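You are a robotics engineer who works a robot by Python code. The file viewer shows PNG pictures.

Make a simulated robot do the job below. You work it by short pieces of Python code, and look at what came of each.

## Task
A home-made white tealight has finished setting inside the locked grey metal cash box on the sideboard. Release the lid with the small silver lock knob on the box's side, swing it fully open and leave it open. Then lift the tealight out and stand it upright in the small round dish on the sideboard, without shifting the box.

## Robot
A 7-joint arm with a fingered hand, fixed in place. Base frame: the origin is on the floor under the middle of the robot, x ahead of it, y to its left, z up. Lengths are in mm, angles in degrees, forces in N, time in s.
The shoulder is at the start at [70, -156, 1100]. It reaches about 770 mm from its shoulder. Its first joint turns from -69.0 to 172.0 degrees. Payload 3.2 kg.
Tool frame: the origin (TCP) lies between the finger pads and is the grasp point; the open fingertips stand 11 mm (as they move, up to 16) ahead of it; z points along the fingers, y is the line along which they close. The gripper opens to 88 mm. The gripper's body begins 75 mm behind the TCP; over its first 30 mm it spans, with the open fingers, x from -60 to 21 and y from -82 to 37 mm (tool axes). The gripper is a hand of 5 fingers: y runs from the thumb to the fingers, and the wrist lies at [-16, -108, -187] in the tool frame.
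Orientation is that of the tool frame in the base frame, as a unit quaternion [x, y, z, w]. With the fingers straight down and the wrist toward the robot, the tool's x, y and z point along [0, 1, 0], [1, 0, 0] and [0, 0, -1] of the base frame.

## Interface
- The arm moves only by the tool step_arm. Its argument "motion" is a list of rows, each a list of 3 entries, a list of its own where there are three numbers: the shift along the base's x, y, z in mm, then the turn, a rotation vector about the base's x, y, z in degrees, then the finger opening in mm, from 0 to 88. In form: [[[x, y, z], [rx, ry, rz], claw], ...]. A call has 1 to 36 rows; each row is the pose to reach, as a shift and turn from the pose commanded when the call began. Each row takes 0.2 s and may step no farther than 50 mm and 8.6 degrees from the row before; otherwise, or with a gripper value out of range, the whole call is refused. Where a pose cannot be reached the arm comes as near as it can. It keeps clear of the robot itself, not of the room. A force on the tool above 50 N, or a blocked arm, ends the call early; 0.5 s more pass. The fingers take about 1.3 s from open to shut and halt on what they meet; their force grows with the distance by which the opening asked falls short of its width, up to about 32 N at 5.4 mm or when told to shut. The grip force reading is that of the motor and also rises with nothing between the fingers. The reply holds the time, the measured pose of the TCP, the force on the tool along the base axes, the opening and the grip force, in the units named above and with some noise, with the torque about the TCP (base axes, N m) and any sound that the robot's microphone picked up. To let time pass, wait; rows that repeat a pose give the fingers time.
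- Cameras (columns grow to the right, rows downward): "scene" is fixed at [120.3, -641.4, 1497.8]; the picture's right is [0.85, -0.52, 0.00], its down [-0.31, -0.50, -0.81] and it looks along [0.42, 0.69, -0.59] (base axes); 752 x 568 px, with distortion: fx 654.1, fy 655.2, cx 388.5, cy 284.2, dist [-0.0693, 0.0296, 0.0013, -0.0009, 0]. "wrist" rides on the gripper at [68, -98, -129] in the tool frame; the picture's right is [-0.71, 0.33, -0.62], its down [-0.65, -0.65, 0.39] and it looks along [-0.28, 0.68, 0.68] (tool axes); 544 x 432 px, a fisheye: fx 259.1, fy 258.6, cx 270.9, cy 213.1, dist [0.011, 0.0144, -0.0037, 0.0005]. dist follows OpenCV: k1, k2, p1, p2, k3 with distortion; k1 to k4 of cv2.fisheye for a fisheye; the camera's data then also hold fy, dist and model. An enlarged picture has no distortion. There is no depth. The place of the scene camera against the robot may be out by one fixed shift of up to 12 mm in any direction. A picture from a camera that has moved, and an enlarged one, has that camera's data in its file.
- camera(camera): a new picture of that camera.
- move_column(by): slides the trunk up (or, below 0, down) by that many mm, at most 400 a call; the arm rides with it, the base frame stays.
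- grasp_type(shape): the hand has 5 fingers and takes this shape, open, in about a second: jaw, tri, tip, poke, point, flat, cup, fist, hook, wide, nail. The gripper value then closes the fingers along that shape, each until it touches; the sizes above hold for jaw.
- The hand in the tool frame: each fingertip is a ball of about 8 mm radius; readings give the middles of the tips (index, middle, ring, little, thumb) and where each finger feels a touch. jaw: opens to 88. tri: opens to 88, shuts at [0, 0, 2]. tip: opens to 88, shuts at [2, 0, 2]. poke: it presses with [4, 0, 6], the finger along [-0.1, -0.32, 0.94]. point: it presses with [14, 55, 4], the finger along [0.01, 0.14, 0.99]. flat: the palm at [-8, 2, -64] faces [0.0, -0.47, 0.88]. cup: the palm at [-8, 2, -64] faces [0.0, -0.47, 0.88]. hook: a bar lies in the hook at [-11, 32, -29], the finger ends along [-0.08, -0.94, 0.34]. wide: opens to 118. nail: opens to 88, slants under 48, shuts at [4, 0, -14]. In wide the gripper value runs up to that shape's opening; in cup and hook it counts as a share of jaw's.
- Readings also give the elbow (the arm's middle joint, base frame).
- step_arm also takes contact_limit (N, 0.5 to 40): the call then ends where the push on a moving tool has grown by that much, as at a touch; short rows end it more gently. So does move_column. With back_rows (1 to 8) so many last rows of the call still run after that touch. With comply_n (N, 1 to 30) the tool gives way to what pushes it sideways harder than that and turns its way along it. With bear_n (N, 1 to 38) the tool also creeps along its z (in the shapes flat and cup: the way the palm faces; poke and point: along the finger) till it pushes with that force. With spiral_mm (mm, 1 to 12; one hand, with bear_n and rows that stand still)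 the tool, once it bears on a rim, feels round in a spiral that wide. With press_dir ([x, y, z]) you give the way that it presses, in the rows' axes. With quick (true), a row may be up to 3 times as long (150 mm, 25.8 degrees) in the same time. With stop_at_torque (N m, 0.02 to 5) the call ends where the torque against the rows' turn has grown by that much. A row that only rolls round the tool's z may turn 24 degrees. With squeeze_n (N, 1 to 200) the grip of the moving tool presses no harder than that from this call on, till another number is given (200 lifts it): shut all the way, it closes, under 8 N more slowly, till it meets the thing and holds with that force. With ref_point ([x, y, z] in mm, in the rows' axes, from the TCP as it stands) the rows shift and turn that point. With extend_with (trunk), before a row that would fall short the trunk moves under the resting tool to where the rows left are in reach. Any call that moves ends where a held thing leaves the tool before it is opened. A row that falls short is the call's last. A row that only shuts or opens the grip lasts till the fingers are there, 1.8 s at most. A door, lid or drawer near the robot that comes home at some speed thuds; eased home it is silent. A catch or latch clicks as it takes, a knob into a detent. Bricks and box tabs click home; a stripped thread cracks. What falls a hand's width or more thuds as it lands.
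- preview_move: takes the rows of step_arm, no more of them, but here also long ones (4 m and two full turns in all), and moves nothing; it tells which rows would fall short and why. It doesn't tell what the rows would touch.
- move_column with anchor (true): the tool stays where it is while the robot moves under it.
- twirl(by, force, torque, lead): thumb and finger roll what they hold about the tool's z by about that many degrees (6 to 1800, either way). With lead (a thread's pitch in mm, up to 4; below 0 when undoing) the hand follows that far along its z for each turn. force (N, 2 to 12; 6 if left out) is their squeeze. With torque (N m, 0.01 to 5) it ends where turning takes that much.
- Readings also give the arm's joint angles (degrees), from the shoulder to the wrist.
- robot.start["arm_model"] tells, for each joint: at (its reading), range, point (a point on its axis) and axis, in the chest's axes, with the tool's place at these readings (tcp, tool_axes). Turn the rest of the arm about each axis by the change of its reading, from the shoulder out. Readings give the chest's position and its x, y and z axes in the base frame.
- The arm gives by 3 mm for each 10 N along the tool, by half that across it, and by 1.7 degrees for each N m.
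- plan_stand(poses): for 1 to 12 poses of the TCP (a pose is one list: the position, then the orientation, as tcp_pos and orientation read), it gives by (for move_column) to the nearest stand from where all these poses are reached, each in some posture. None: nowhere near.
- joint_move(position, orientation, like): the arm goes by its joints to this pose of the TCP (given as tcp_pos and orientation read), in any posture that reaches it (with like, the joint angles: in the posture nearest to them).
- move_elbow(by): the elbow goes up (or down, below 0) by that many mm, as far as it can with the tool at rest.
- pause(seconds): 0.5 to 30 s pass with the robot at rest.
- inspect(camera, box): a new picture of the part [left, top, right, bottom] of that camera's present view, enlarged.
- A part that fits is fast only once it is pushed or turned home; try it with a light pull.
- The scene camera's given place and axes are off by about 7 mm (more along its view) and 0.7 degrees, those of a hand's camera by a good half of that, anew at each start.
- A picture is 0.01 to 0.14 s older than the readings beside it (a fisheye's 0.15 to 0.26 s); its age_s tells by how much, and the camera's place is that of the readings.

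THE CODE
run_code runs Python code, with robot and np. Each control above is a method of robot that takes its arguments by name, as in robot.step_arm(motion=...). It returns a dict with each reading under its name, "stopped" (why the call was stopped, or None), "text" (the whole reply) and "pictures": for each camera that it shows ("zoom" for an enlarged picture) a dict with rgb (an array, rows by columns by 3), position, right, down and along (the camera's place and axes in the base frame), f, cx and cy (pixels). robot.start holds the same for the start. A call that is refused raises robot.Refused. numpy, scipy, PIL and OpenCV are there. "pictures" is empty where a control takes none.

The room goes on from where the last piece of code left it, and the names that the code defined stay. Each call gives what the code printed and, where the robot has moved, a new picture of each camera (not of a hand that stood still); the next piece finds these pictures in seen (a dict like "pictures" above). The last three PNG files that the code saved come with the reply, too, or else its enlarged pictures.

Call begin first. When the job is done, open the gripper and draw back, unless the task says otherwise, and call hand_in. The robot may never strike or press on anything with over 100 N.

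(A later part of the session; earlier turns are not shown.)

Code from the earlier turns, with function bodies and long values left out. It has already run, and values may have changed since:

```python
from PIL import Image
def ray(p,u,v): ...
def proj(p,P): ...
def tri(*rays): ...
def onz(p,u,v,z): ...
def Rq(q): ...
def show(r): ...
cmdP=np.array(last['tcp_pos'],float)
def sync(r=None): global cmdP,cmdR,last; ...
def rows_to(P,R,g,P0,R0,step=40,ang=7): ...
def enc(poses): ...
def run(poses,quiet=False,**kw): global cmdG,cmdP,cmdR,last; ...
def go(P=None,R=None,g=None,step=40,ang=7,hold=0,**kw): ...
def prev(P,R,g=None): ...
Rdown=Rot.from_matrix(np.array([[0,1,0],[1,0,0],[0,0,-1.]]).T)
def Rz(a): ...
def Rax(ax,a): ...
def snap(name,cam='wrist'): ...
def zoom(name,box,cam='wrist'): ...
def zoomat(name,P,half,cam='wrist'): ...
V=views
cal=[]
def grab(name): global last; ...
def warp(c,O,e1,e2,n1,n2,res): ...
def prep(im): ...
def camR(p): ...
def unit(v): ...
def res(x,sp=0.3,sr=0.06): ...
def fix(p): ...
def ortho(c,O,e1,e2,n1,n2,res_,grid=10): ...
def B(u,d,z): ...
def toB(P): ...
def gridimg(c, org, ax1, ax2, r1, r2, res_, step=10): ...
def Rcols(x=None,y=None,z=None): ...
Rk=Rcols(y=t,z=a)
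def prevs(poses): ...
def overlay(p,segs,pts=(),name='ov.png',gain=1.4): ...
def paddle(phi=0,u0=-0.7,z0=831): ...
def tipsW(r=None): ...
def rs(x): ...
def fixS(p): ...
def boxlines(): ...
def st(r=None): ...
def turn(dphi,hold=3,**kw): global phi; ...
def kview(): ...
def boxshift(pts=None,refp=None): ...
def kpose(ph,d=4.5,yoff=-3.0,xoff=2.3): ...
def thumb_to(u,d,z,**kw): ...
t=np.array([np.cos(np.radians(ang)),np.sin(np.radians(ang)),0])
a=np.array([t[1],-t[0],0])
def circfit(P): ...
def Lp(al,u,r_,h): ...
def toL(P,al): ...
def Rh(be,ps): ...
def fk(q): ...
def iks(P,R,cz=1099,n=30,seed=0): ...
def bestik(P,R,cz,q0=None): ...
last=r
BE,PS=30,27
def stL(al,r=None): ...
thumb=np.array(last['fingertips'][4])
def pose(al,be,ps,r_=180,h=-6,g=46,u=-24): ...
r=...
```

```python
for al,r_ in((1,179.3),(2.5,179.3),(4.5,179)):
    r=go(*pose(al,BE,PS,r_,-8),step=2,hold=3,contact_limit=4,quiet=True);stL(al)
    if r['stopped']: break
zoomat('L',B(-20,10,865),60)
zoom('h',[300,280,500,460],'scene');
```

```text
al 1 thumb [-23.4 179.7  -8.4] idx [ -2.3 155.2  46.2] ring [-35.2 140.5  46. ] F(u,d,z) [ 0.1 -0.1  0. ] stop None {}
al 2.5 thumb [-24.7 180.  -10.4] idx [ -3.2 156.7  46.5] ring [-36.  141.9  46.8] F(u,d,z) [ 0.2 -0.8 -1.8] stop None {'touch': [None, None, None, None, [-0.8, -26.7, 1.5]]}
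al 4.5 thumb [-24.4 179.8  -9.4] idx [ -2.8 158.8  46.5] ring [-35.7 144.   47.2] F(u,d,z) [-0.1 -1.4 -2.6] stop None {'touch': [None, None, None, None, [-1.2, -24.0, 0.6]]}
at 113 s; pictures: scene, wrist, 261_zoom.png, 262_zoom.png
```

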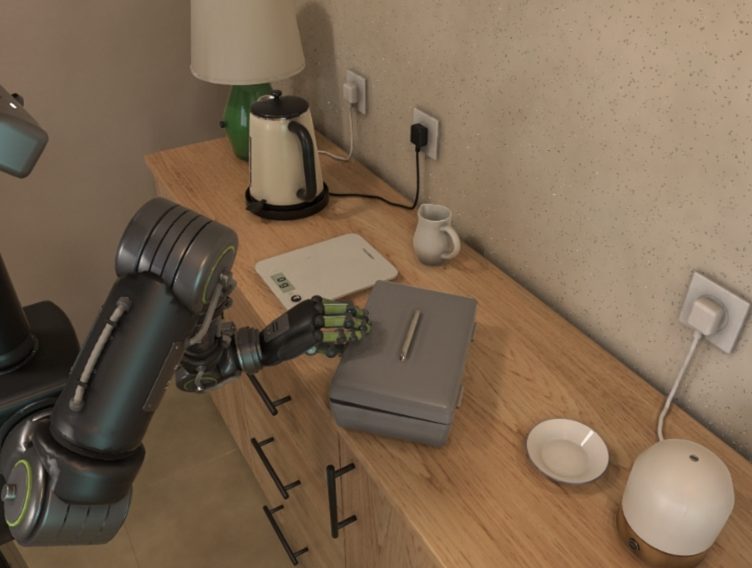

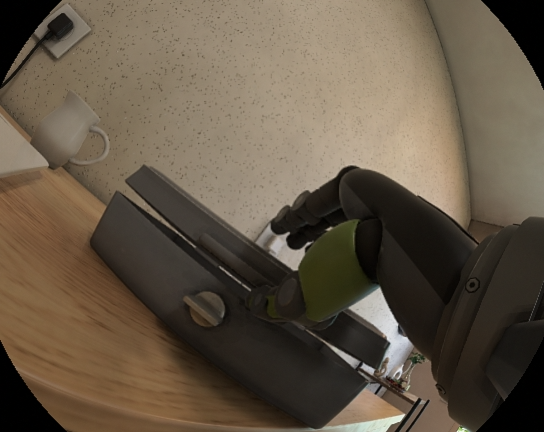

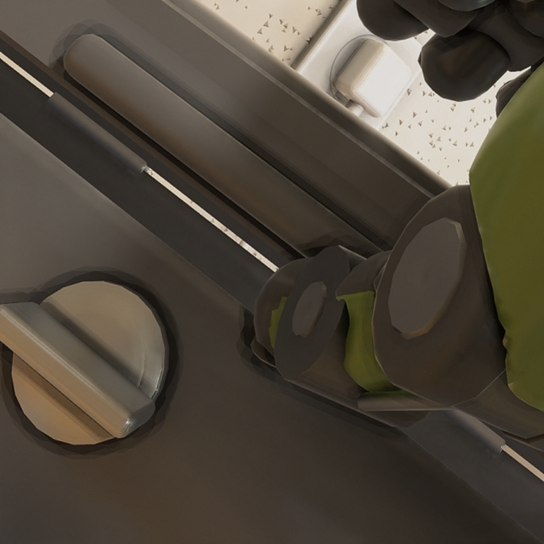

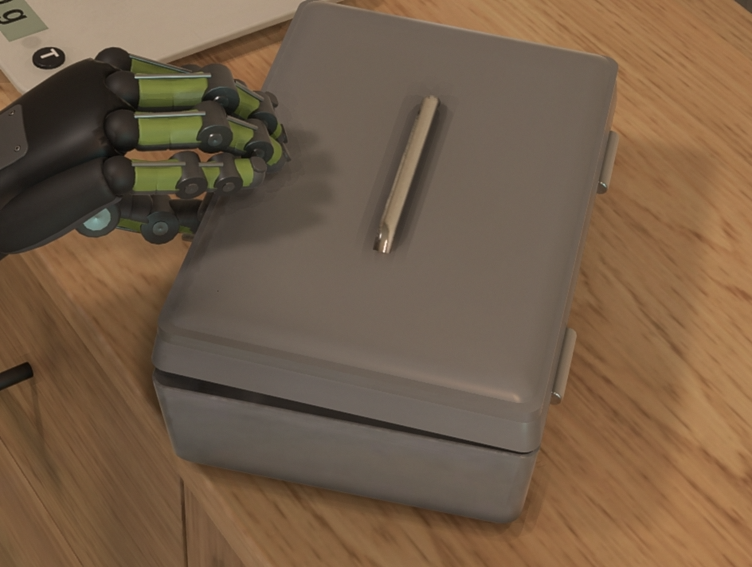

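```python
SA=[4.5,7,10,15,20,30,40,50,60,70,80,90,100,110,120]
SB=[30,30,30,33,36,43,50,58,66,75,83,88,90,90,90]
SP=[27,27,27,26,24,20,16,12,8,4,0,0,0,0,0]
SR=[179,178.3,177,176,175,172,169,166,162,158,154,152,152,152,152]
def sched(al,g=46): return pose(al,np.interp(al,SA,SB),np.interp(al,SA,SP),np.interp(al,SA,SR),-8,g)
def swing(a0,a1,da=1.5,lim=4,g=46):
    n=int(np.ceil(abs(a1-a0)/da));ps=[sched(x,g) for x in np.linspace(a0,a1,n+1)[1:]]
    r=run(ps+[ps[-1]]*3,quiet=True,contact_limit=lim);stL(a1);return r
for a0,a1 in((4.5,10),(10,18),(18,30)):
    r=swing(a0,a1)
    if r['stopped']: break
show(r)
zoom('h',[290,220,520,460],'scene');
```

```text
al 10 thumb [-25.5 178.8 -10.1] idx [ -3.9 163.2  47.6] ring [-36.8 148.6  49.7] F(u,d,z) [-0.3 -1.4 -1.9] stop None {'touch': [None, None, None, None, [-1.8, -24.0, 0.3]]}
al 18 thumb [-24.  175.7  -9.6] idx [ -1.8 163.9  48.9] ring [-35.2 150.9  53. ] F(u,d,z) [ 0.2 -2.  -1.8] stop None {'touch': [None, None, None, None, [-1.2, -25.1, 1.6]]}
al 30 thumb [-25.1 170.   -9.4] idx [ -3.5 160.8  49. ] ring [-37.9 151.3  54.3] F(u,d,z) [ 0.  -1.7 -1.2] stop None {'touch': [None, None, None, None, [-1.0, -23.6, 0.5]]}
t 119.1 stop None pos [485.8, -28.7, 955.3] q [0.778, 0.486, 0.215, 0.335] F [-1.3, 1.4, -1.7] T [-0.01, 0.02, -0.03] open 46.0 gf 0.0
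  J [154.7, 9.1, 50.4, 126.2, 64.4, 90.3, -48.0] elbow [191.5, -175.2, 1187.7]
   {'mean force': [-1.18, 1.28, -1.17], 'touch': [None, None, None, None, [-1.0, -23.6, 0.5]], "joints allow a turn about the tool's z of": [260.0, -90.0]}
at 119 s; pictures: scene, wrist, 267_zoom.png
```

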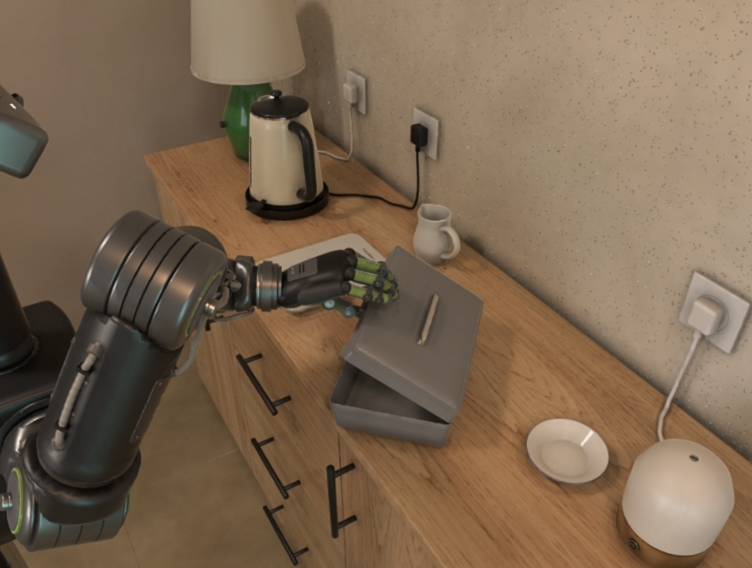

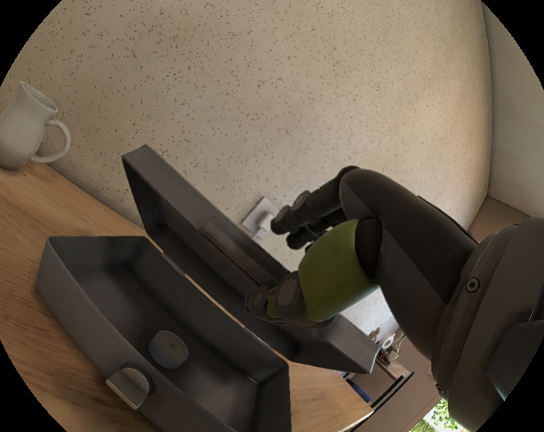

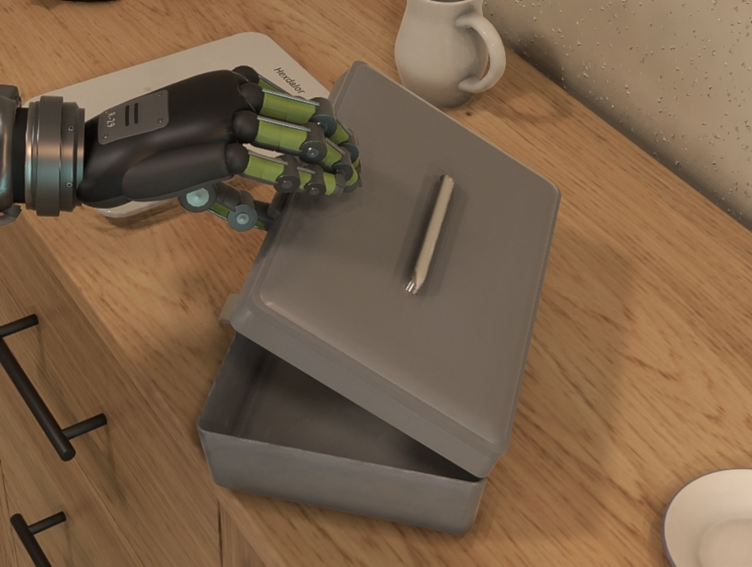

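```python
for a0,a1 in((30,42),(42,54),(54,66)):
    r=swing(a0,a1)
    if r['stopped']: break
show(r)
def lidlines(al):
    return [[Lp(al,u,r_,h) for u,r_ in[(-121,172),(121,172),(121,3),(-121,3),(-121,172)]] for h in(0,26)]
overlay(zoom('h',[310,190,580,460],'scene'),lidlines(65),tipsW(),'ov.png');
```

```text
al 42 thumb [-23.4 168.2  -8.9] idx [ -3.5 160.7  50.3] ring [-38.7 154.9  55.6] F(u,d,z) [-0.3 -1.3 -1.2] stop None {'touch': [None, None, None, None, [-1.8, -23.5, 1.3]]}
al 54 thumb [-25.1 162.1  -9.6] idx [ -6.9 155.4  51.5] ring [-42.6 153.   55.9] F(u,d,z) [ 0.1 -0.4 -0.7] stop None {'touch': [None, None, None, None, [-1.4, -25.8, -3.1]]}
al 66 thumb [-24.6 158.   -9.3] idx [-10.8 152.3  53.5] ring [-46.8 152.2  55.7] F(u,d,z) [ 0.1 -0.4 -0.4] stop None {'touch': [None, None, None, None, [0.0, -26.6, -8.8]]}
t 126.9 stop None pos [547.2, -95.9, 1007.2] q [0.897, 0.413, 0.068, 0.145] F [1.2, -0.5, 0.1] T [0.01, 0.0, 0.01] open 43.8 gf 0.0
  J [149.7, 21.1, 51.9, 94.7, 87.9, 86.2, -83.2] elbow [204.4, -223.7, 1167.0]
   {'mean force': [-0.2, 0.4, -0.37], 'touch': [None, None, None, None, [0.0, -26.6, -8.8]], "joints allow a turn about the tool's z of": [70.0, -70.0]}
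at 127 s; pictures: scene, wrist, ov.png
```

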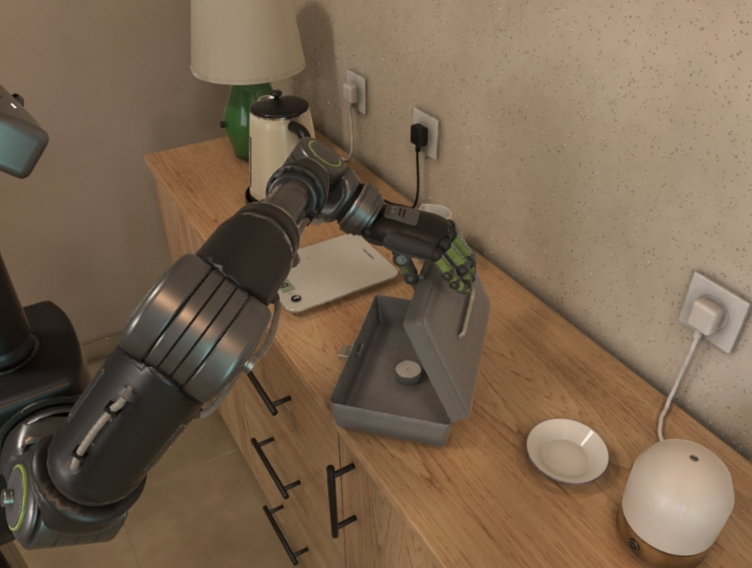

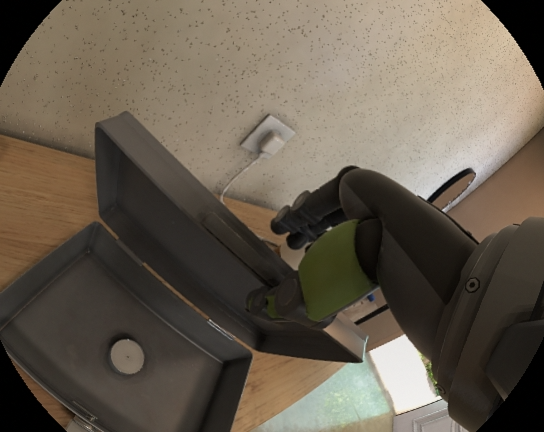

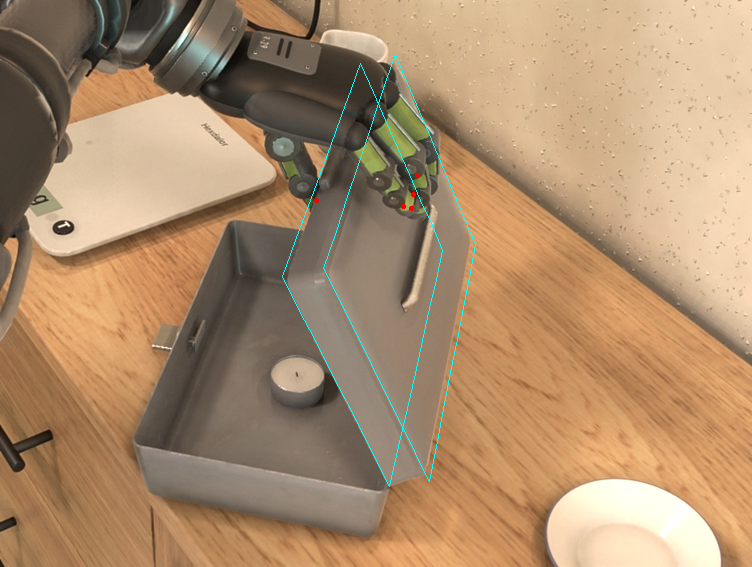

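```python
ps=[]
for k in range(1,7):
    thumb=np.array([0.3,-31.2+k,2.0]);ps.append(sched(66,46-2*k))
r=run(ps+[ps[-1]]*3,quiet=True);stL(66);print(r['opening'],r['fingertips'])
for a0,a1 in((66,76),(76,85),(85,92)):
    r=swing(a0,a1,g=34,lim=3)
    if r['stopped']: break
overlay(zoom('h',[310,190,580,460],'scene'),lidlines(92),tipsW(),'ov.png');
```

```text
al 66 thumb [-23.5 158.5 -11.8] idx [-11.7 154.2  37.6] ring [-47.5 154.2  42.5] F(u,d,z) [ 0.1 -0.6 -0.4] stop None {'touch': [None, None, None, None, [0.1, -21.9, -8.1]]}
32.0 [[7.8, 23.0, 2.8], [-9.7, 24.1, 3.9], [-28.2, 24.8, 1.3], [-43.8, 26.6, -11.7], [0.3, -27.4, 3.0]]
al 76 thumb [-23.4 156.6  -8. ] idx [-14.7 151.7  39.5] ring [-50.6 152.9  42.2] F(u,d,z) [ 0.1 -0.1  0.1] stop None {}
al 85 thumb [-25.5 153.1  -7.4] idx [-16.7 150.7  41.8] ring [-54.2 152.4  42.2] F(u,d,z) [-0.3  0.6 -0.2] stop None {'touch': [[9.5, 16.2, -10.2], None, None, None, None]}
al 92 thumb [-23.5 151.1  -7.4] idx [-15.5 151.8  43. ] ring [-52.2 154.   42. ] F(u,d,z) [ 0.1  0.7 -0. ] stop None {'touch': [[8.5, 17.9, -7.8], None, None, None, None]}
at 136 s; pictures: scene, wrist, ov.png
```

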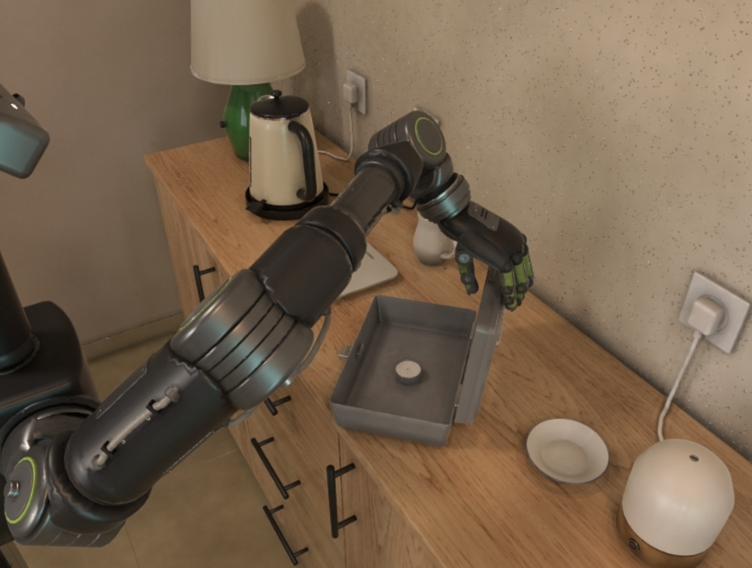

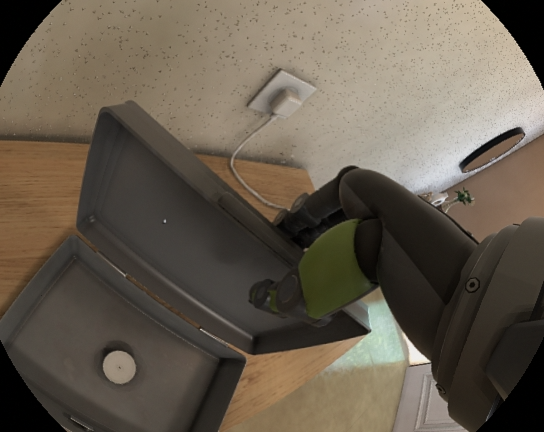

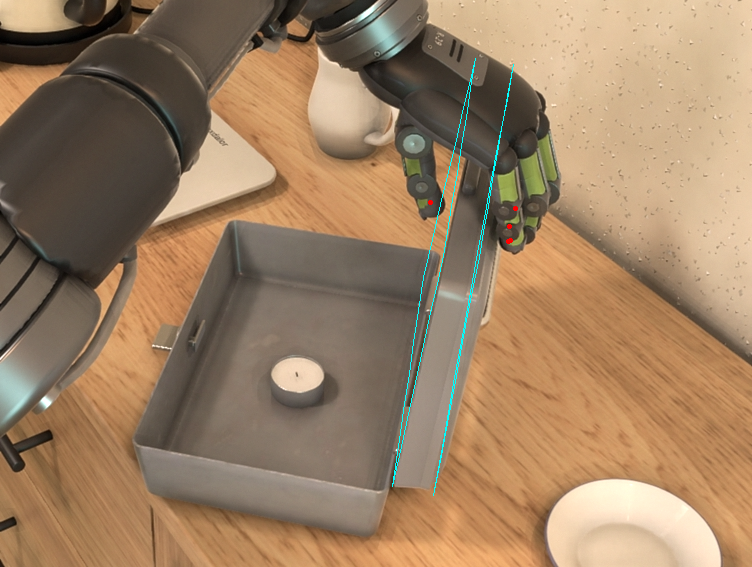

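```python
AL=92
for k in range(6):
    r=swing(AL,AL+3,da=1,g=34,lim=2);AL+=3
    tc=r.get('touch')
    if r['stopped'] or not tc or all(x is None for x in tc[:4]): break
show(r)
overlay(zoom('h',[330,190,600,460],'scene'),lidlines(AL),tipsW(),'ov.png');
```

```text
al 95 thumb [-24.7 150.   -7.3] idx [-16.6 152.9  43. ] ring [-53.3 155.1  42. ] F(u,d,z) [ 0.2  0.9 -0. ] stop None {'touch': [[9.3, 17.8, -5.6], None, None, None, None]}
al 98 thumb [-24.1 152.4  -7.9] idx [-16.4 157.2  41.7] ring [-52.8 159.2  41.2] F(u,d,z) [ 0.3  0.8 -0.3] stop None {'touch': [[8.6, 18.4, -4.2], None, None, None, None]}
al 101 thumb [-23.3 151.5  -7.2] idx [-16.5 158.9  42.2] ring [-52.  160.4  41.5] F(u,d,z) [ 0.2  1.2 -0. ] stop None {'touch': [[8.4, 18.6, -2.9], None, None, None, None]}
al 104 thumb [-23.5 151.5  -9.1] idx [-16.1 160.9  38.7] ring [-52.2 162.9  39.1] F(u,d,z) [0.  0.  0.2] stop None {}
t 142.0 stop None pos [612.5, -166.1, 1004.2] q [0.928, 0.373, 0.0, -0.004] F [-0.1, -0.5, -0.5] T [0.01, 0.02, -0.02] open 32.9 gf 0.1
  J [134.4, 19.6, 53.3, 57.4, 98.8, 87.6, -108.3] elbow [251.9, -220.4, 1124.3]
   {'mean force': [0.05, 0.0, 0.19], "joints allow a turn about the tool's z of": [20.0, -60.0]}
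at 142 s; pictures: scene, wrist, ov.png
```

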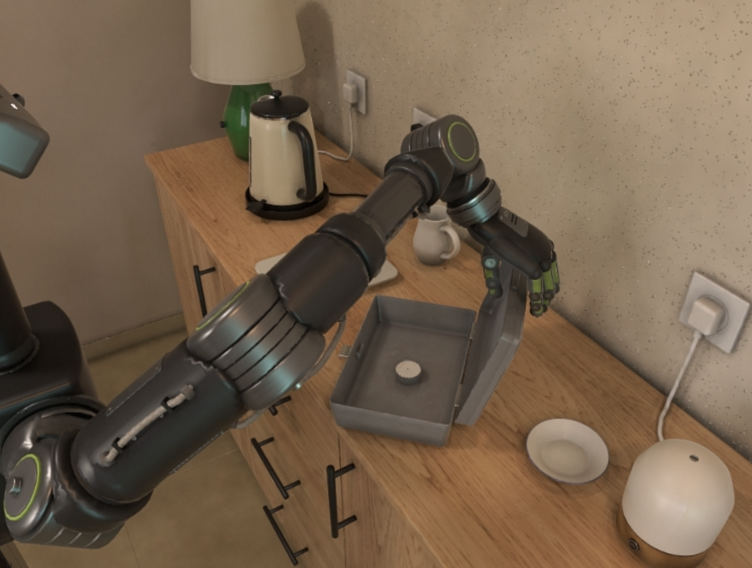

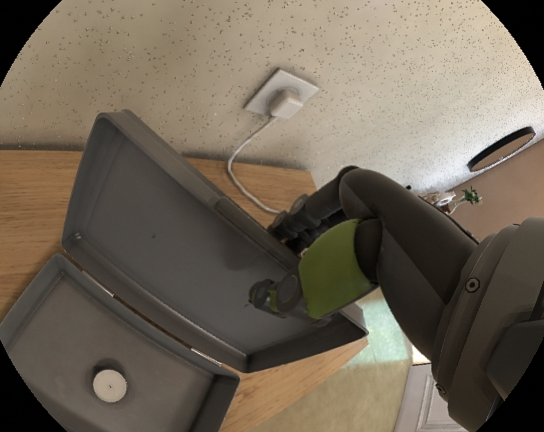

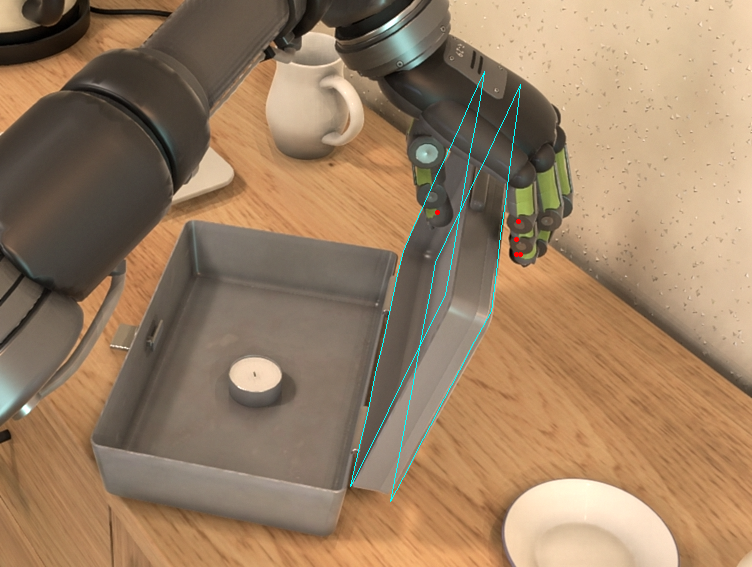

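```python
before=V['h']
r=go(g=54,hold=3,quiet=True);stL(105)
r=go(cmdP+np.array([0,0,45])+5*a,step=8,contact_limit=2,quiet=True);stL(105)
if not r['stopped']:
    r=go(B(-40,130,1065),Rh(90,0),step=25,hold=3)
zoomat('T1',B(-15,100,815),45)
overlay(zoom('h',[330,190,600,460],'scene'),lidlines(105),[],'ov.png')
Image.fromarray(V['T1']['rgb']).save('T1.png')
Image.fromarray(zoom('Ts',[383,348,435,396],'scene')['rgb']).save('Ts.png')
```

```text
al 105 thumb [-24.8 148.1 -21.8] idx [-16.2 164.4  42.7] ring [-51.7 166.9  45. ] F(u,d,z) [-0.1 -0.  -0.1] stop None {}
al 105 thumb [-24.9 192.2 -28.4] idx [-16.3 208.5  36.1] ring [-51.8 211.   38.4] F(u,d,z) [-0.3  0.4  0.6] stop None {}
t 151.7 stop None pos [520.3, -94.5, 1062.3] q [0.928, 0.373, 0.0, -0.004] F [0.3, 0.0, -1.0] T [0.06, 0.0, -0.05] open 50.0 gf 0.0
  J [147.6, 19.6, 59.4, 72.7, 104.5, 99.5, -97.3] elbow [212.5, -217.2, 1166.5]
   {'mean force': [-0.45, -0.12, -0.12], "joints allow a turn about the tool's z of": [40.0, -70.0]}
at 152 s; pictures: scene, wrist, ov.png, T1.png, Ts.png
```

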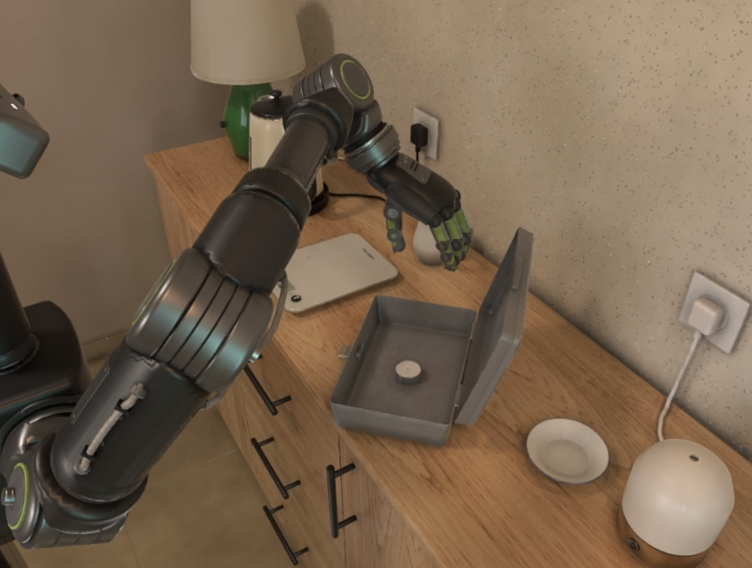

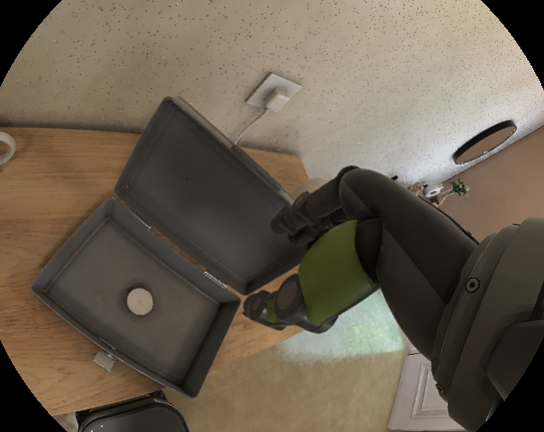

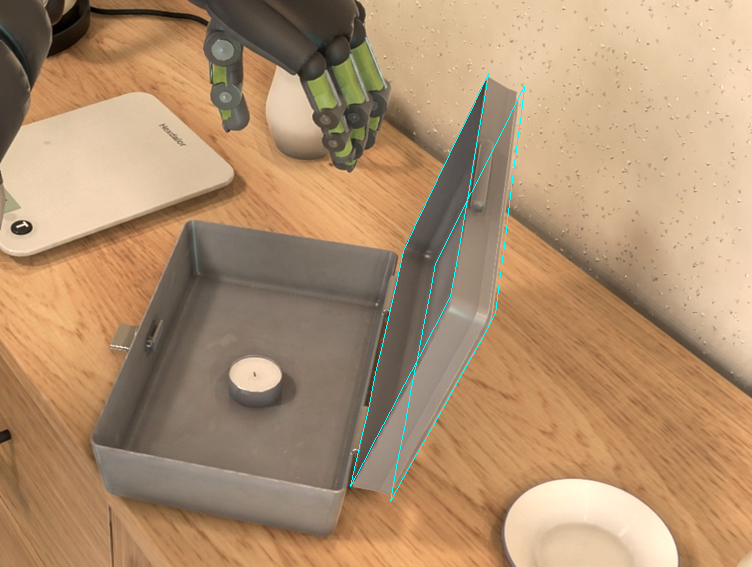

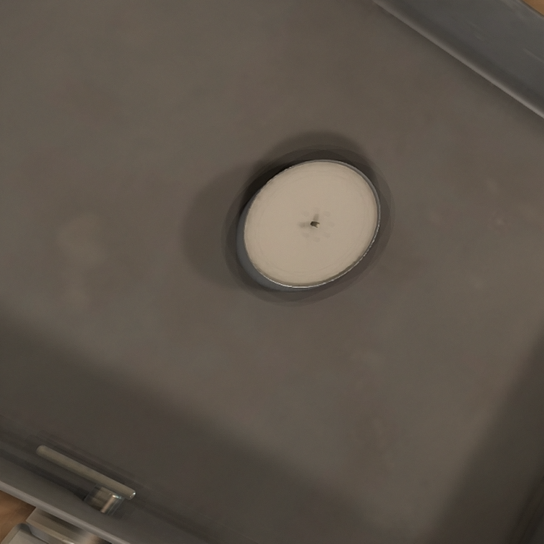

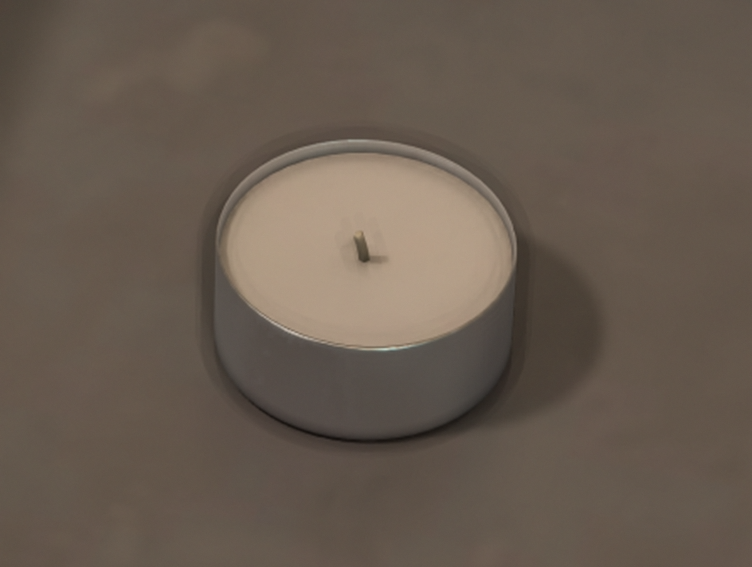

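```python
pw=fix(V['T1']);psn=fixS(V['Ts'])
print('wick',tri(ray(pw,313,224),ray(psn,365,260)))
rw=[(243,235),(262,188),(320,160),(362,175),(381,212),(360,262),(300,288),(260,273)]
rsn=[(217,245),(260,170),(360,139),(460,168),(517,250),(470,322),(380,349),(280,325)]
for z in(817,820,823): print(z,circfit(np.array([onz(pw,*uv,z) for uv in rw])),circfit(np.array([onz(psn,*uv,z) for uv in rsn])))
bot=[(218,355),(260,411),(370,441),(470,410),(508,358)]
for z in(801,803,805): print(z,circfit(np.array([onz(psn,*uv,z) for uv in bot])))
def cyl(c,r_,z): return [np.array([c[0]+r_*np.cos(x),c[1]+r_*np.sin(x),z]) for x in np.linspace(0,2*np.pi,37)]
# dish from earlier wrist views
for k in(0,1):
    overlay(cal[k]['z'][3] if k==0 else cal[k]['z'][1],[cyl((628.5,-287.7),54.2,820),cyl((628.5,-287.7),31,804)],[],'d%d.png'%k)
```

```text
wick (array([531.205, -50.157, 818.607]), [1.2, 1.2])
817 (array([530.626, -50.368]), np.float64(19.088215540948053), np.float64(0.16887455103610055)) (array([535.203, -46.621]), np.float64(18.985261139575204), np.float64(0.21124609502195418))
820 (array([530.417, -49.771]), np.float64(18.936302177293094), np.float64(0.16753056468876001)) (array([533.411, -49.22 ]), np.float64(18.90174682770878), np.float64(0.21031684405587409))
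823 (array([530.209, -49.174]), np.float64(18.78438881360728), np.float64(0.16618657834147083)) (array([531.619, -51.82 ]), np.float64(18.818232515851477), np.float64(0.20938759308981197))
801 (array([534.841, -46.777]), np.float64(18.949244745631056), np.float64(0.0745921535252401))
803 (array([533.675, -48.47 ]), np.float64(18.894948005133013), np.float64(0.0743784188430738))
805 (array([532.509, -50.163]), np.float64(18.840651264644222), np.float64(0.07416468416092908))
at 152 s; pictures: d0.png, d1.png
```

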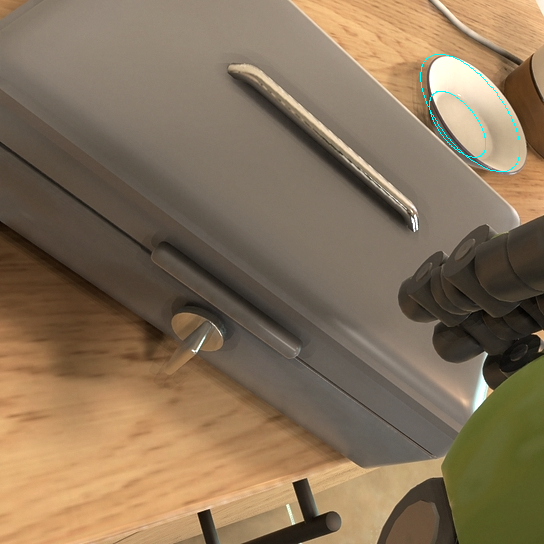

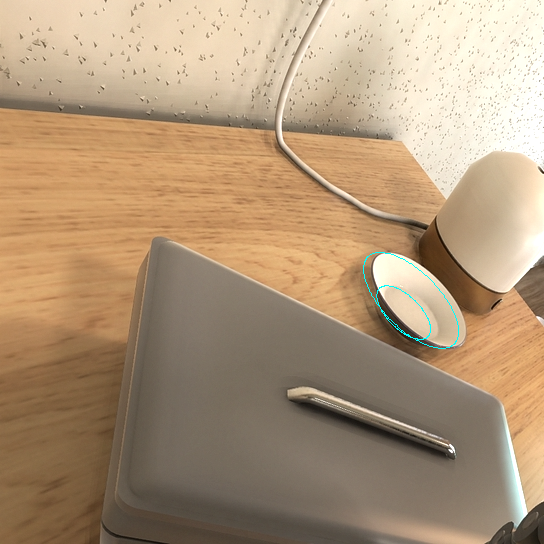

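```python
TL=np.array([531.5,-50.0,0]);print(toB(TL))
Rp=Rz(44)*Rdown;Rd=Rz(30)*Rdown
r=robot.grasp_type(shape='tri');last=r;cmdG=88
prevs([(B(-40,100,1040),Rp,60),(TL+[0,0,900],Rp,60),(TL+[0,0,819],Rp,60),(TL+[0,0,930],Rp,60),(B(-200,130,930),Rd,60),(B(-200,260,930),Rd,60),(np.array([625,-290,900.]),Rd,60),(np.array([625,-290,819.]),Rd,60)])
prevs([(B(-60,100,1040),Rd,60),(B(-220,130,1020),Rd,60),(np.array([550,-330,990.]),Rd,60)])
```

```text
[ -1.147 103.549   0.   ]
would fall short: row 1, 2, 3, 4, 5, 6, 7, 8 (row 1: joint 7 at its end (1 is at the shoulder); short by 2.0 mm and 4.0 degrees; another posture of the arm reaches the last pose; with extend_with the robot looks for a place from which the rows are in reach)
fingertips at the last pose, as now bent (base frame): [[663.0, -256.0, 819.0], [674.0, -273.0, 814.0], [636.0, -316.0, 860.0], [639.0, -330.0, 866.0], [580.0, -316.0, 815.0]]
would fall short: row 3 (row 3: joint 3, 7 at its end (1 is at the shoulder); short by 193.0 mm and 0.0 degrees; another posture of the arm reaches the last pose; with extend_with the robot looks for a place from which the rows are in reach)
fingertips at the last pose, as now bent (base frame): [[588.0, -296.0, 990.0], [599.0, -313.0, 985.0], [561.0, -356.0, 1031.0], [564.0, -370.0, 1037.0], [505.0, -356.0, 986.0]]
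at 153 s; pictures: scene, wrist
```

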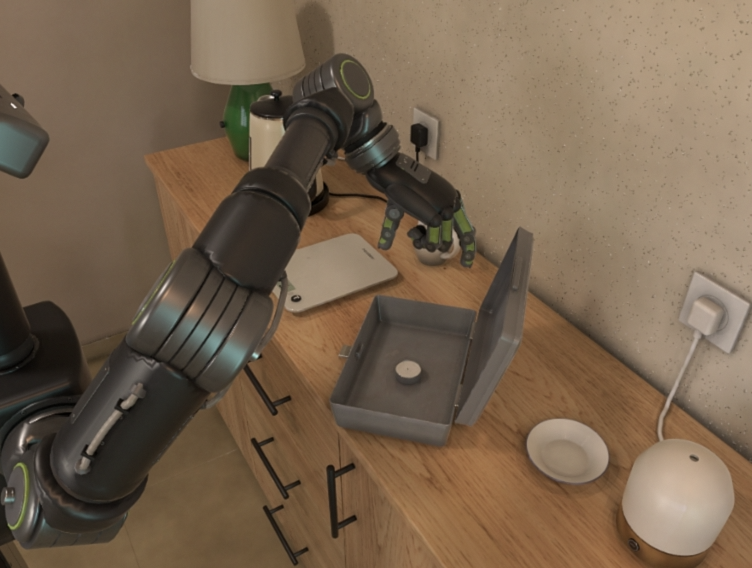

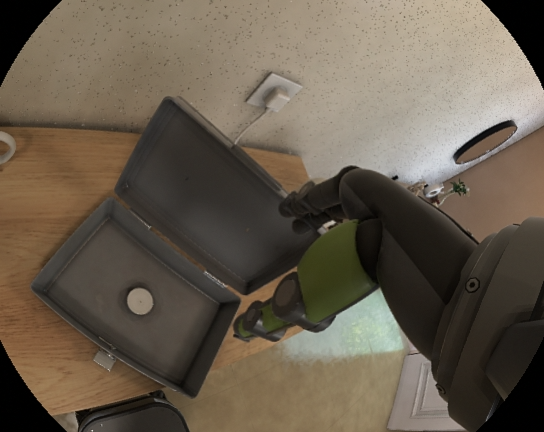

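```python
DS=np.array([625,-290,0.])
seeds={'A':[130,40,60,100,95,70,-140],'flip':[130,40,60,100,-85,-70,40],'wrap':[110,60,60,80,95,70,160],'low':[30,40,0,90,0,-50,0]}
for nm,P,R in(('pick44',TL+[0,0,819],Rp),('pick20',TL+[0,0,819],Rz(20)*Rdown),('place30',DS+[0,0,819],Rd),('place15',DS+[0,0,819],Rz(15)*Rdown),('mid',B(-200,200,930),Rd)):
    for cz in(1100,1200):
        for k,q0 in seeds.items():
            print(nm,cz,k,*bestik(P,R,cz,np.array(q0,float)))
```

```text
pick44 1100 A [ 102.   47.   58.   98.   90.   29. -172.] 2.9 [ 255. -321. 1126.] [ 463. -135. 1006.]
pick44 1100 flip [110.  43.  47.  98. -81. -24.   5.] 0.0 [ 261. -309. 1150.] [ 465. -136. 1006.]
pick44 1100 wrap [123.  28.  27.  98. 142.  10. 157.] 0.0 [ 271. -262. 1203.] [ 465. -137. 1006.]
pick44 1100 low [110.  43.  47.  98. -81. -24.   5.] 0.0 [ 261. -309. 1150.] [ 465. -136. 1006.]
pick44 1200 A [104.  26.  30.  87. -34.  -3. -33.] 0.0 [ 299. -251. 1233.] [ 465. -136. 1006.]
pick44 1200 flip [103.  27.  32.  87. -52.  -4. -16.] 0.0 [ 297. -255. 1229.] [ 465. -136. 1006.]
pick44 1200 wrap [104.  26.  30.  87. 141.   3. 152.] 0.0 [ 298. -252. 1232.] [ 465. -137. 1006.]
pick44 1200 low [103.  27.  32.  87. -52.  -4. -16.] 0.0 [ 297. -255. 1229.] [ 465. -136. 1006.]
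pick20 1100 A [ 123.   29.   31.  105.   62.   23. -104.] 0.0 [ 270. -264. 1203.] [ 436. -102. 1006.]
pick20 1100 flip [ 111.   41.   48.  105. -119.  -34.   63.] 0.0 [ 264. -303. 1156.] [ 436. -102. 1006.]
pick20 1100 wrap [132.   8.  12. 104. 164.  -5. 172.] 15.7 [ 270. -186. 1246.] [ 440. -118. 1004.]
pick20 1100 low [131.  14.  19. 105.  50.  11. -77.] 0.0 [ 272. -208. 1239.] [ 436. -102. 1006.]
pick20 1200 A [105.  24.  32.  94.  34.  21. -80.] 0.0 [ 300. -245. 1237.] [ 436. -102. 1006.]
pick20 1200 flip [  86.   40.   59.   94. -137.  -33.   67.] 0.0 [ 274. -297. 1173.] [ 436. -102. 1006.]
pick20 1200 wrap [113.   5.  11.  93. 164. -14. 172.] 11.2 [ 309. -170. 1273.] [ 439. -113. 1004.]
pick20 1200 low [105.  24.  32.  94.  34.  21. -80.] 0.0 [ 300. -245. 1237.] [ 436. -102. 1006.]
place30 1100 A [ 109.   56.   44.   83.   90.   22. -172.] 77.2 [ 222. -351. 1131.] [ 486. -290.  995.]
place30 1100 flip [ 99.  46.  48.  52. -30. -39. -52.] 0.0 [ 257. -321. 1111.] [ 540. -358. 1006.]
place30 1100 wrap [ 81.  51.  86.  52. 116.  47. 139.] 0.0 [ 244. -332. 1070.] [ 540. -358. 1006.]
place30 1100 low [101.  45.  44.  52. -26. -38. -54.] 0.0 [ 259. -318. 1115.] [ 540. -358. 1006.]
place30 1200 A [  94.   49.   43.   72.   90.    9. -172.] 74.6 [ 248. -330. 1191.] [ 483. -294. 1001.]
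place30 1200 flip [ 79.  34.  49.  29. -10. -39. -70.] 0.0 [ 279. -278. 1140.] [ 540. -358. 1006.]
place30 1200 wrap [ 65.  38.  99.  29. 119.  44. 122.] 0.0 [ 265. -285. 1113.] [ 540. -358. 1006.]
place30 1200 low [ 79.  34.  49.  29. -10. -39. -70.] 0.0 [ 279. -278. 1140.] [ 540. -358. 1006.]
place15 1100 A [  94.   58.   65.   75.   90.   33. -172.] 28.6 [ 223. -353. 1101.] [ 507. -307. 1004.]
place15 1100 flip [102.  51.  49.  64. -56. -30. -18.] 0.0 [ 243. -335. 1119.] [ 525. -333. 1006.]
place15 1100 wrap [104.  50.  45.  64. 128.  29. 161.] 0.0 [ 245. -332. 1124.] [ 525. -334. 1006.]
place15 1100 low [106.  48.  42.  64. -48. -28. -21.] 0.0 [ 247. -329. 1129.] [ 525. -333. 1006.]
place15 1200 A [  81.   51.   64.   64.   90.   20. -172.] 32.5 [ 243. -331. 1162.] [ 503. -304. 1006.]
place15 1200 flip [ 87.  40.  43.  48. -24. -21. -43.] 0.0 [ 272. -300. 1170.] [ 525. -334. 1006.]
place15 1200 wrap [ 75.  46.  73.  48. 119.  27. 153.] 0.0 [ 254. -314. 1142.] [ 525. -334. 1006.]
place15 1200 low [ 88.  39.  42.  48. -22. -21. -44.] 0.0 [ 273. -299. 1171.] [ 525. -334. 1006.]
mid 1100 A [  33.   98.  147.  124.   88.   50. -172.] 45.1 [  79. -404. 1129.] [ 357. -281. 1114.]
mid 1100 flip [108.  95.  76. 115. -83. -57. -11.] 0.0 [  78. -405. 1096.] [ 371. -326. 1117.]
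mid 1100 wrap [108.  95.  76. 115.  97.  57. 169.] 0.0 [  78. -405. 1096.] [ 371. -326. 1117.]
mid 1100 low [108.  95.  76. 115. -83. -57. -11.] 0.0 [  78. -405. 1096.] [ 371. -326. 1117.]
mid 1200 A [ 162.   64.  -12.  119.   90.   15. -172.] 28.7 [ 128. -381. 1292.] [ 357. -297. 1111.]
mid 1200 flip [100.  92.  65. 112. -88. -40. -14.] 0.0 [  87. -405. 1191.] [ 371. -326. 1117.]
mid 1200 wrap [101.  92.  64. 112.  92.  40. 166.] 0.0 [  87. -405. 1191.] [ 371. -326. 1117.]
mid 1200 low [100.  92.  65. 112. -88. -40. -14.] 0.0 [  87. -405. 1191.] [ 371. -326. 1117.]
at 153 s; pictures: none, as the robot has not moved
```

```python
r=go([470,-50,1070],Rz(-20)*Rdown,g=60)
r=robot.move_column(by=150);sync(r);show(r);cz=r['chest position'][2];print(cz)
PF=np.array([480,-20,1060.])
qf=bestik(PF,Rp,cz,np.array(seeds['flip'],float));print(qf)
q0=np.array(r['joint angles'])
for s_ in np.linspace(0,1,9):
    q=q0+(qf[0]-q0)*s_;P,R,pts=fk(q);print(q.round(0),(P+[0,0,cz]).round(0),'cam',(P+[0,0,cz]+R.apply([68,-98,-129])).round(0),'wrist',(pts[5]+[0,0,cz]).round(0))
```

```text
t 154.1 stop None pos [468.8, -48.4, 1070.9] q [0.82, 0.572, 0.002, 0.0] F [-0.4, -0.3, 0.4] T [-0.03, 0.0, 0.01] open 59.2 gf 0.1
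  J [152.5, 29.7, 67.6, 90.5, 106.6, 92.1, -108.7] elbow [185.3, -254.6, 1166.7]
   {"joints allow a turn about the tool's z of": [60.0, -60.0]}
t 156.5 stop None pos [468.8, -49.7, 1219.8] q [0.821, 0.571, 0.001, -0.001] F [-1.1, 0.3, 0.2] T [0.0, 0.04, 0.0] open 59.2 gf 0.1
  J [153.2, 29.4, 66.9, 90.0, 107.3, 91.9, -109.1] elbow [185.5, -255.9, 1317.0]
1117.1
(array([121.,  53.,  78., 108., -76., -60.,  13.]), 0.0, array([ 221., -336., 1201.]), array([ 414., -106., 1247.]))
[ 153.   29.   67.   90.  107.   92. -109.] [ 468.  -48. 1221.] cam [ 400.   50. 1350.] wrist [ 361.  -26. 1407.]
[149.  32.  68.  92.  84.  73. -94.] [ 554.  -34. 1268.] cam [ 432.   45. 1367.] wrist [ 374.  -37. 1388.]
[145.  35.  70.  94.  61.  54. -79.] [ 593.   -4. 1329.] cam [ 432.   43. 1382.] wrist [ 385.  -47. 1369.]
[141.  38.  71.  97.  39.  35. -63.] [ 585.   41. 1370.] cam [ 410.   39. 1377.] wrist [ 394.  -58. 1348.]
[137.  41.  72.  99.  16.  16. -48.] [ 547.   87. 1366.] cam [ 382.   29. 1351.] wrist [ 402.  -69. 1328.]
[133.  44.  74. 101.  -7.  -3. -33.] [ 503.  115. 1313.] cam [ 361.   12. 1313.] wrist [ 408.  -79. 1308.]
[129.  47.  75. 104. -30. -22. -18.] [ 474.  108. 1226.] cam [ 351.   -8. 1271.] wrist [ 412.  -89. 1287.]
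[125.  50.  77. 106. -53. -41.  -2.] [ 469.   61. 1132.] cam [ 352.  -26. 1231.] wrist [ 414. -100. 1267.]
[121.  53.  78. 108. -76. -60.  13.] [ 483.  -22. 1061.] cam [ 365.  -41. 1189.] wrist [ 415. -110. 1247.]
at 156 s; pictures: scene, wrist
```

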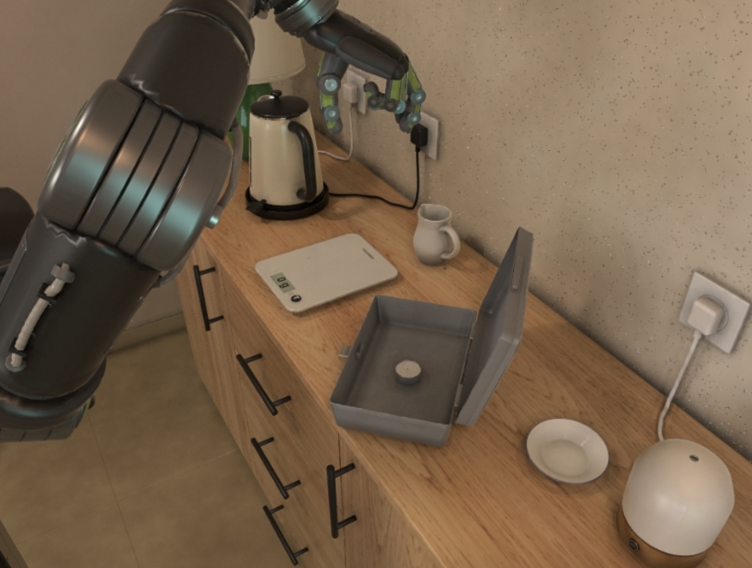

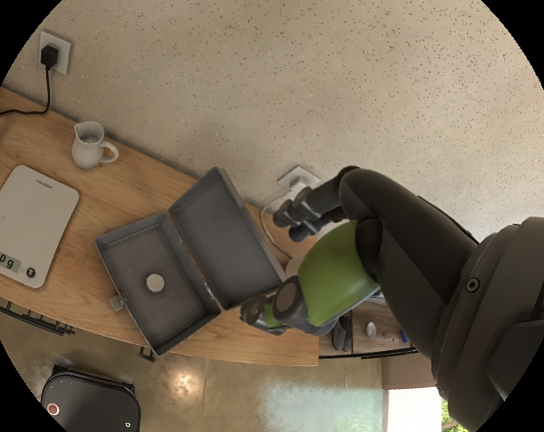

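```python
try:
    r=robot.joint_move(position=[float(x) for x in PF],orientation=[float(x) for x in Rp.as_quat()],like=[float(x) for x in qf[0]]);sync(r);show(r)
    prevs([(TL+[0,0,980],Rp,60),(TL+[0,0,900],Rp,60),(TL+[0,0,819],Rp,60),(TL+[0,0,930],Rp,60),(B(-200,130,930),Rd,60),(B(-200,260,930),Rd,60),(DS+[0,0,900],Rd,60),(DS+[0,0,819],Rd,60)])
    prevs([(B(-60,80,1000),Rp,60),(B(-220,130,980),Rd,60),(np.array([550,-330,970.]),Rd,60)])
except robot.Refused as e: print(e)
```

```text
t 161.0 stop None pos [479.3, -20.7, 1059.0] q [0.39, 0.921, 0.0, -0.003] F [0.2, 0.3, -0.3] T [-0.02, 0.02, -0.04] open 59.2 gf 0.0
  J [125.2, 51.9, 73.2, 108.3, -73.2, -58.1, 11.8] elbow [218.5, -334.6, 1214.5]
every row is in reach
fingertips at the last pose, as now bent (base frame): [[653.0, -263.0, 818.0], [663.0, -278.0, 817.0], [636.0, -315.0, 867.0], [640.0, -329.0, 873.0], [592.0, -309.0, 818.0]]
every row is in reach
fingertips at the last pose, as now bent (base frame): [[578.0, -303.0, 969.0], [588.0, -318.0, 968.0], [561.0, -355.0, 1018.0], [565.0, -369.0, 1024.0], [517.0, -349.0, 969.0]]
at 161 s; pictures: scene, wrist
```

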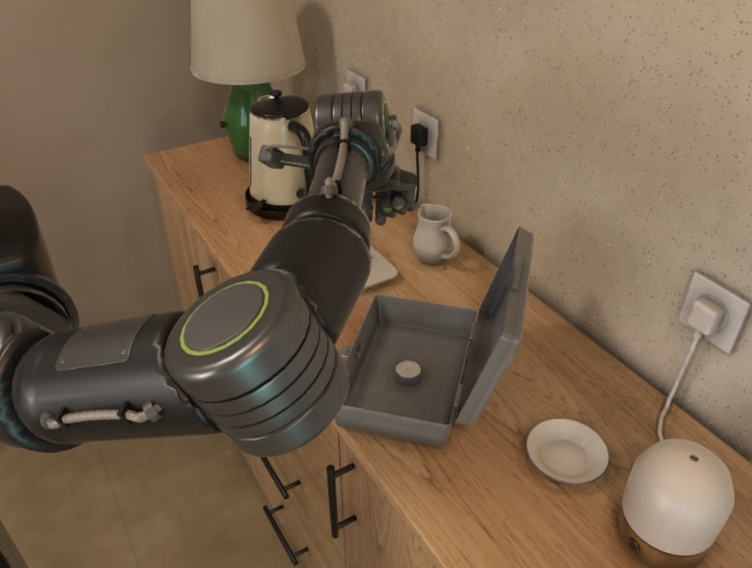

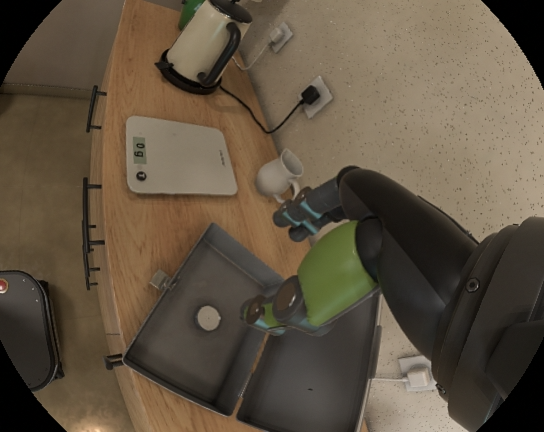

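```python
for P,R in[(B(-60,80,1000),Rp),(B(-220,130,980),Rd),(np.array([550,-330,970.]),Rd)]:
    r=go(P,R,step=30,hold=1)
    if r['stopped']: break
r=go(hold=2,quiet=True)
zoomat('D1',DS+[0,0,815],60)
overlay(V['D1'],[cyl(DS,53.8,825),cyl(DS,30.6,808)],[],'d.png');
```

```text
t 162.3 stop None pos [472.7, -74.1, 1000.1] q [0.389, 0.921, -0.001, 0.001] F [-0.1, -0.1, -0.2] T [0.0, 0.04, 0.0] open 59.2 gf 0.1
  J [119.9, 64.7, 69.4, 116.0, -79.8, -53.9, 6.1] elbow [186.3, -370.0, 1175.2]
   {"joints allow a turn about the tool's z of": [210.0, -160.0]}
t 164.7 stop None pos [393.6, -219.8, 980.7] q [0.5, 0.866, 0.0, 0.003] F [0.8, -0.9, 0.8] T [0.02, 0.05, 0.01] open 59.2 gf 0.1
  J [125.3, 106.8, 68.1, 133.4, -88.2, -68.3, -1.3] elbow [36.8, -400.0, 1087.2]
   {"joints allow a turn about the tool's z of": [30.0, -180.0]}
t 166.7 stop None pos [551.0, -329.9, 970.5] q [0.5, 0.866, 0.001, 0.002] F [0.3, 0.1, 0.0] T [-0.01, 0.0, 0.03] open 59.2 gf 0.1
  J [118.6, 73.1, 60.7, 78.8, -63.4, -56.9, -31.9] elbow [161.2, -388.5, 1153.3]
   {"joints allow a turn about the tool's z of": [160.0, -40.0]}
at 168 s; pictures: scene, wrist, d.png
```

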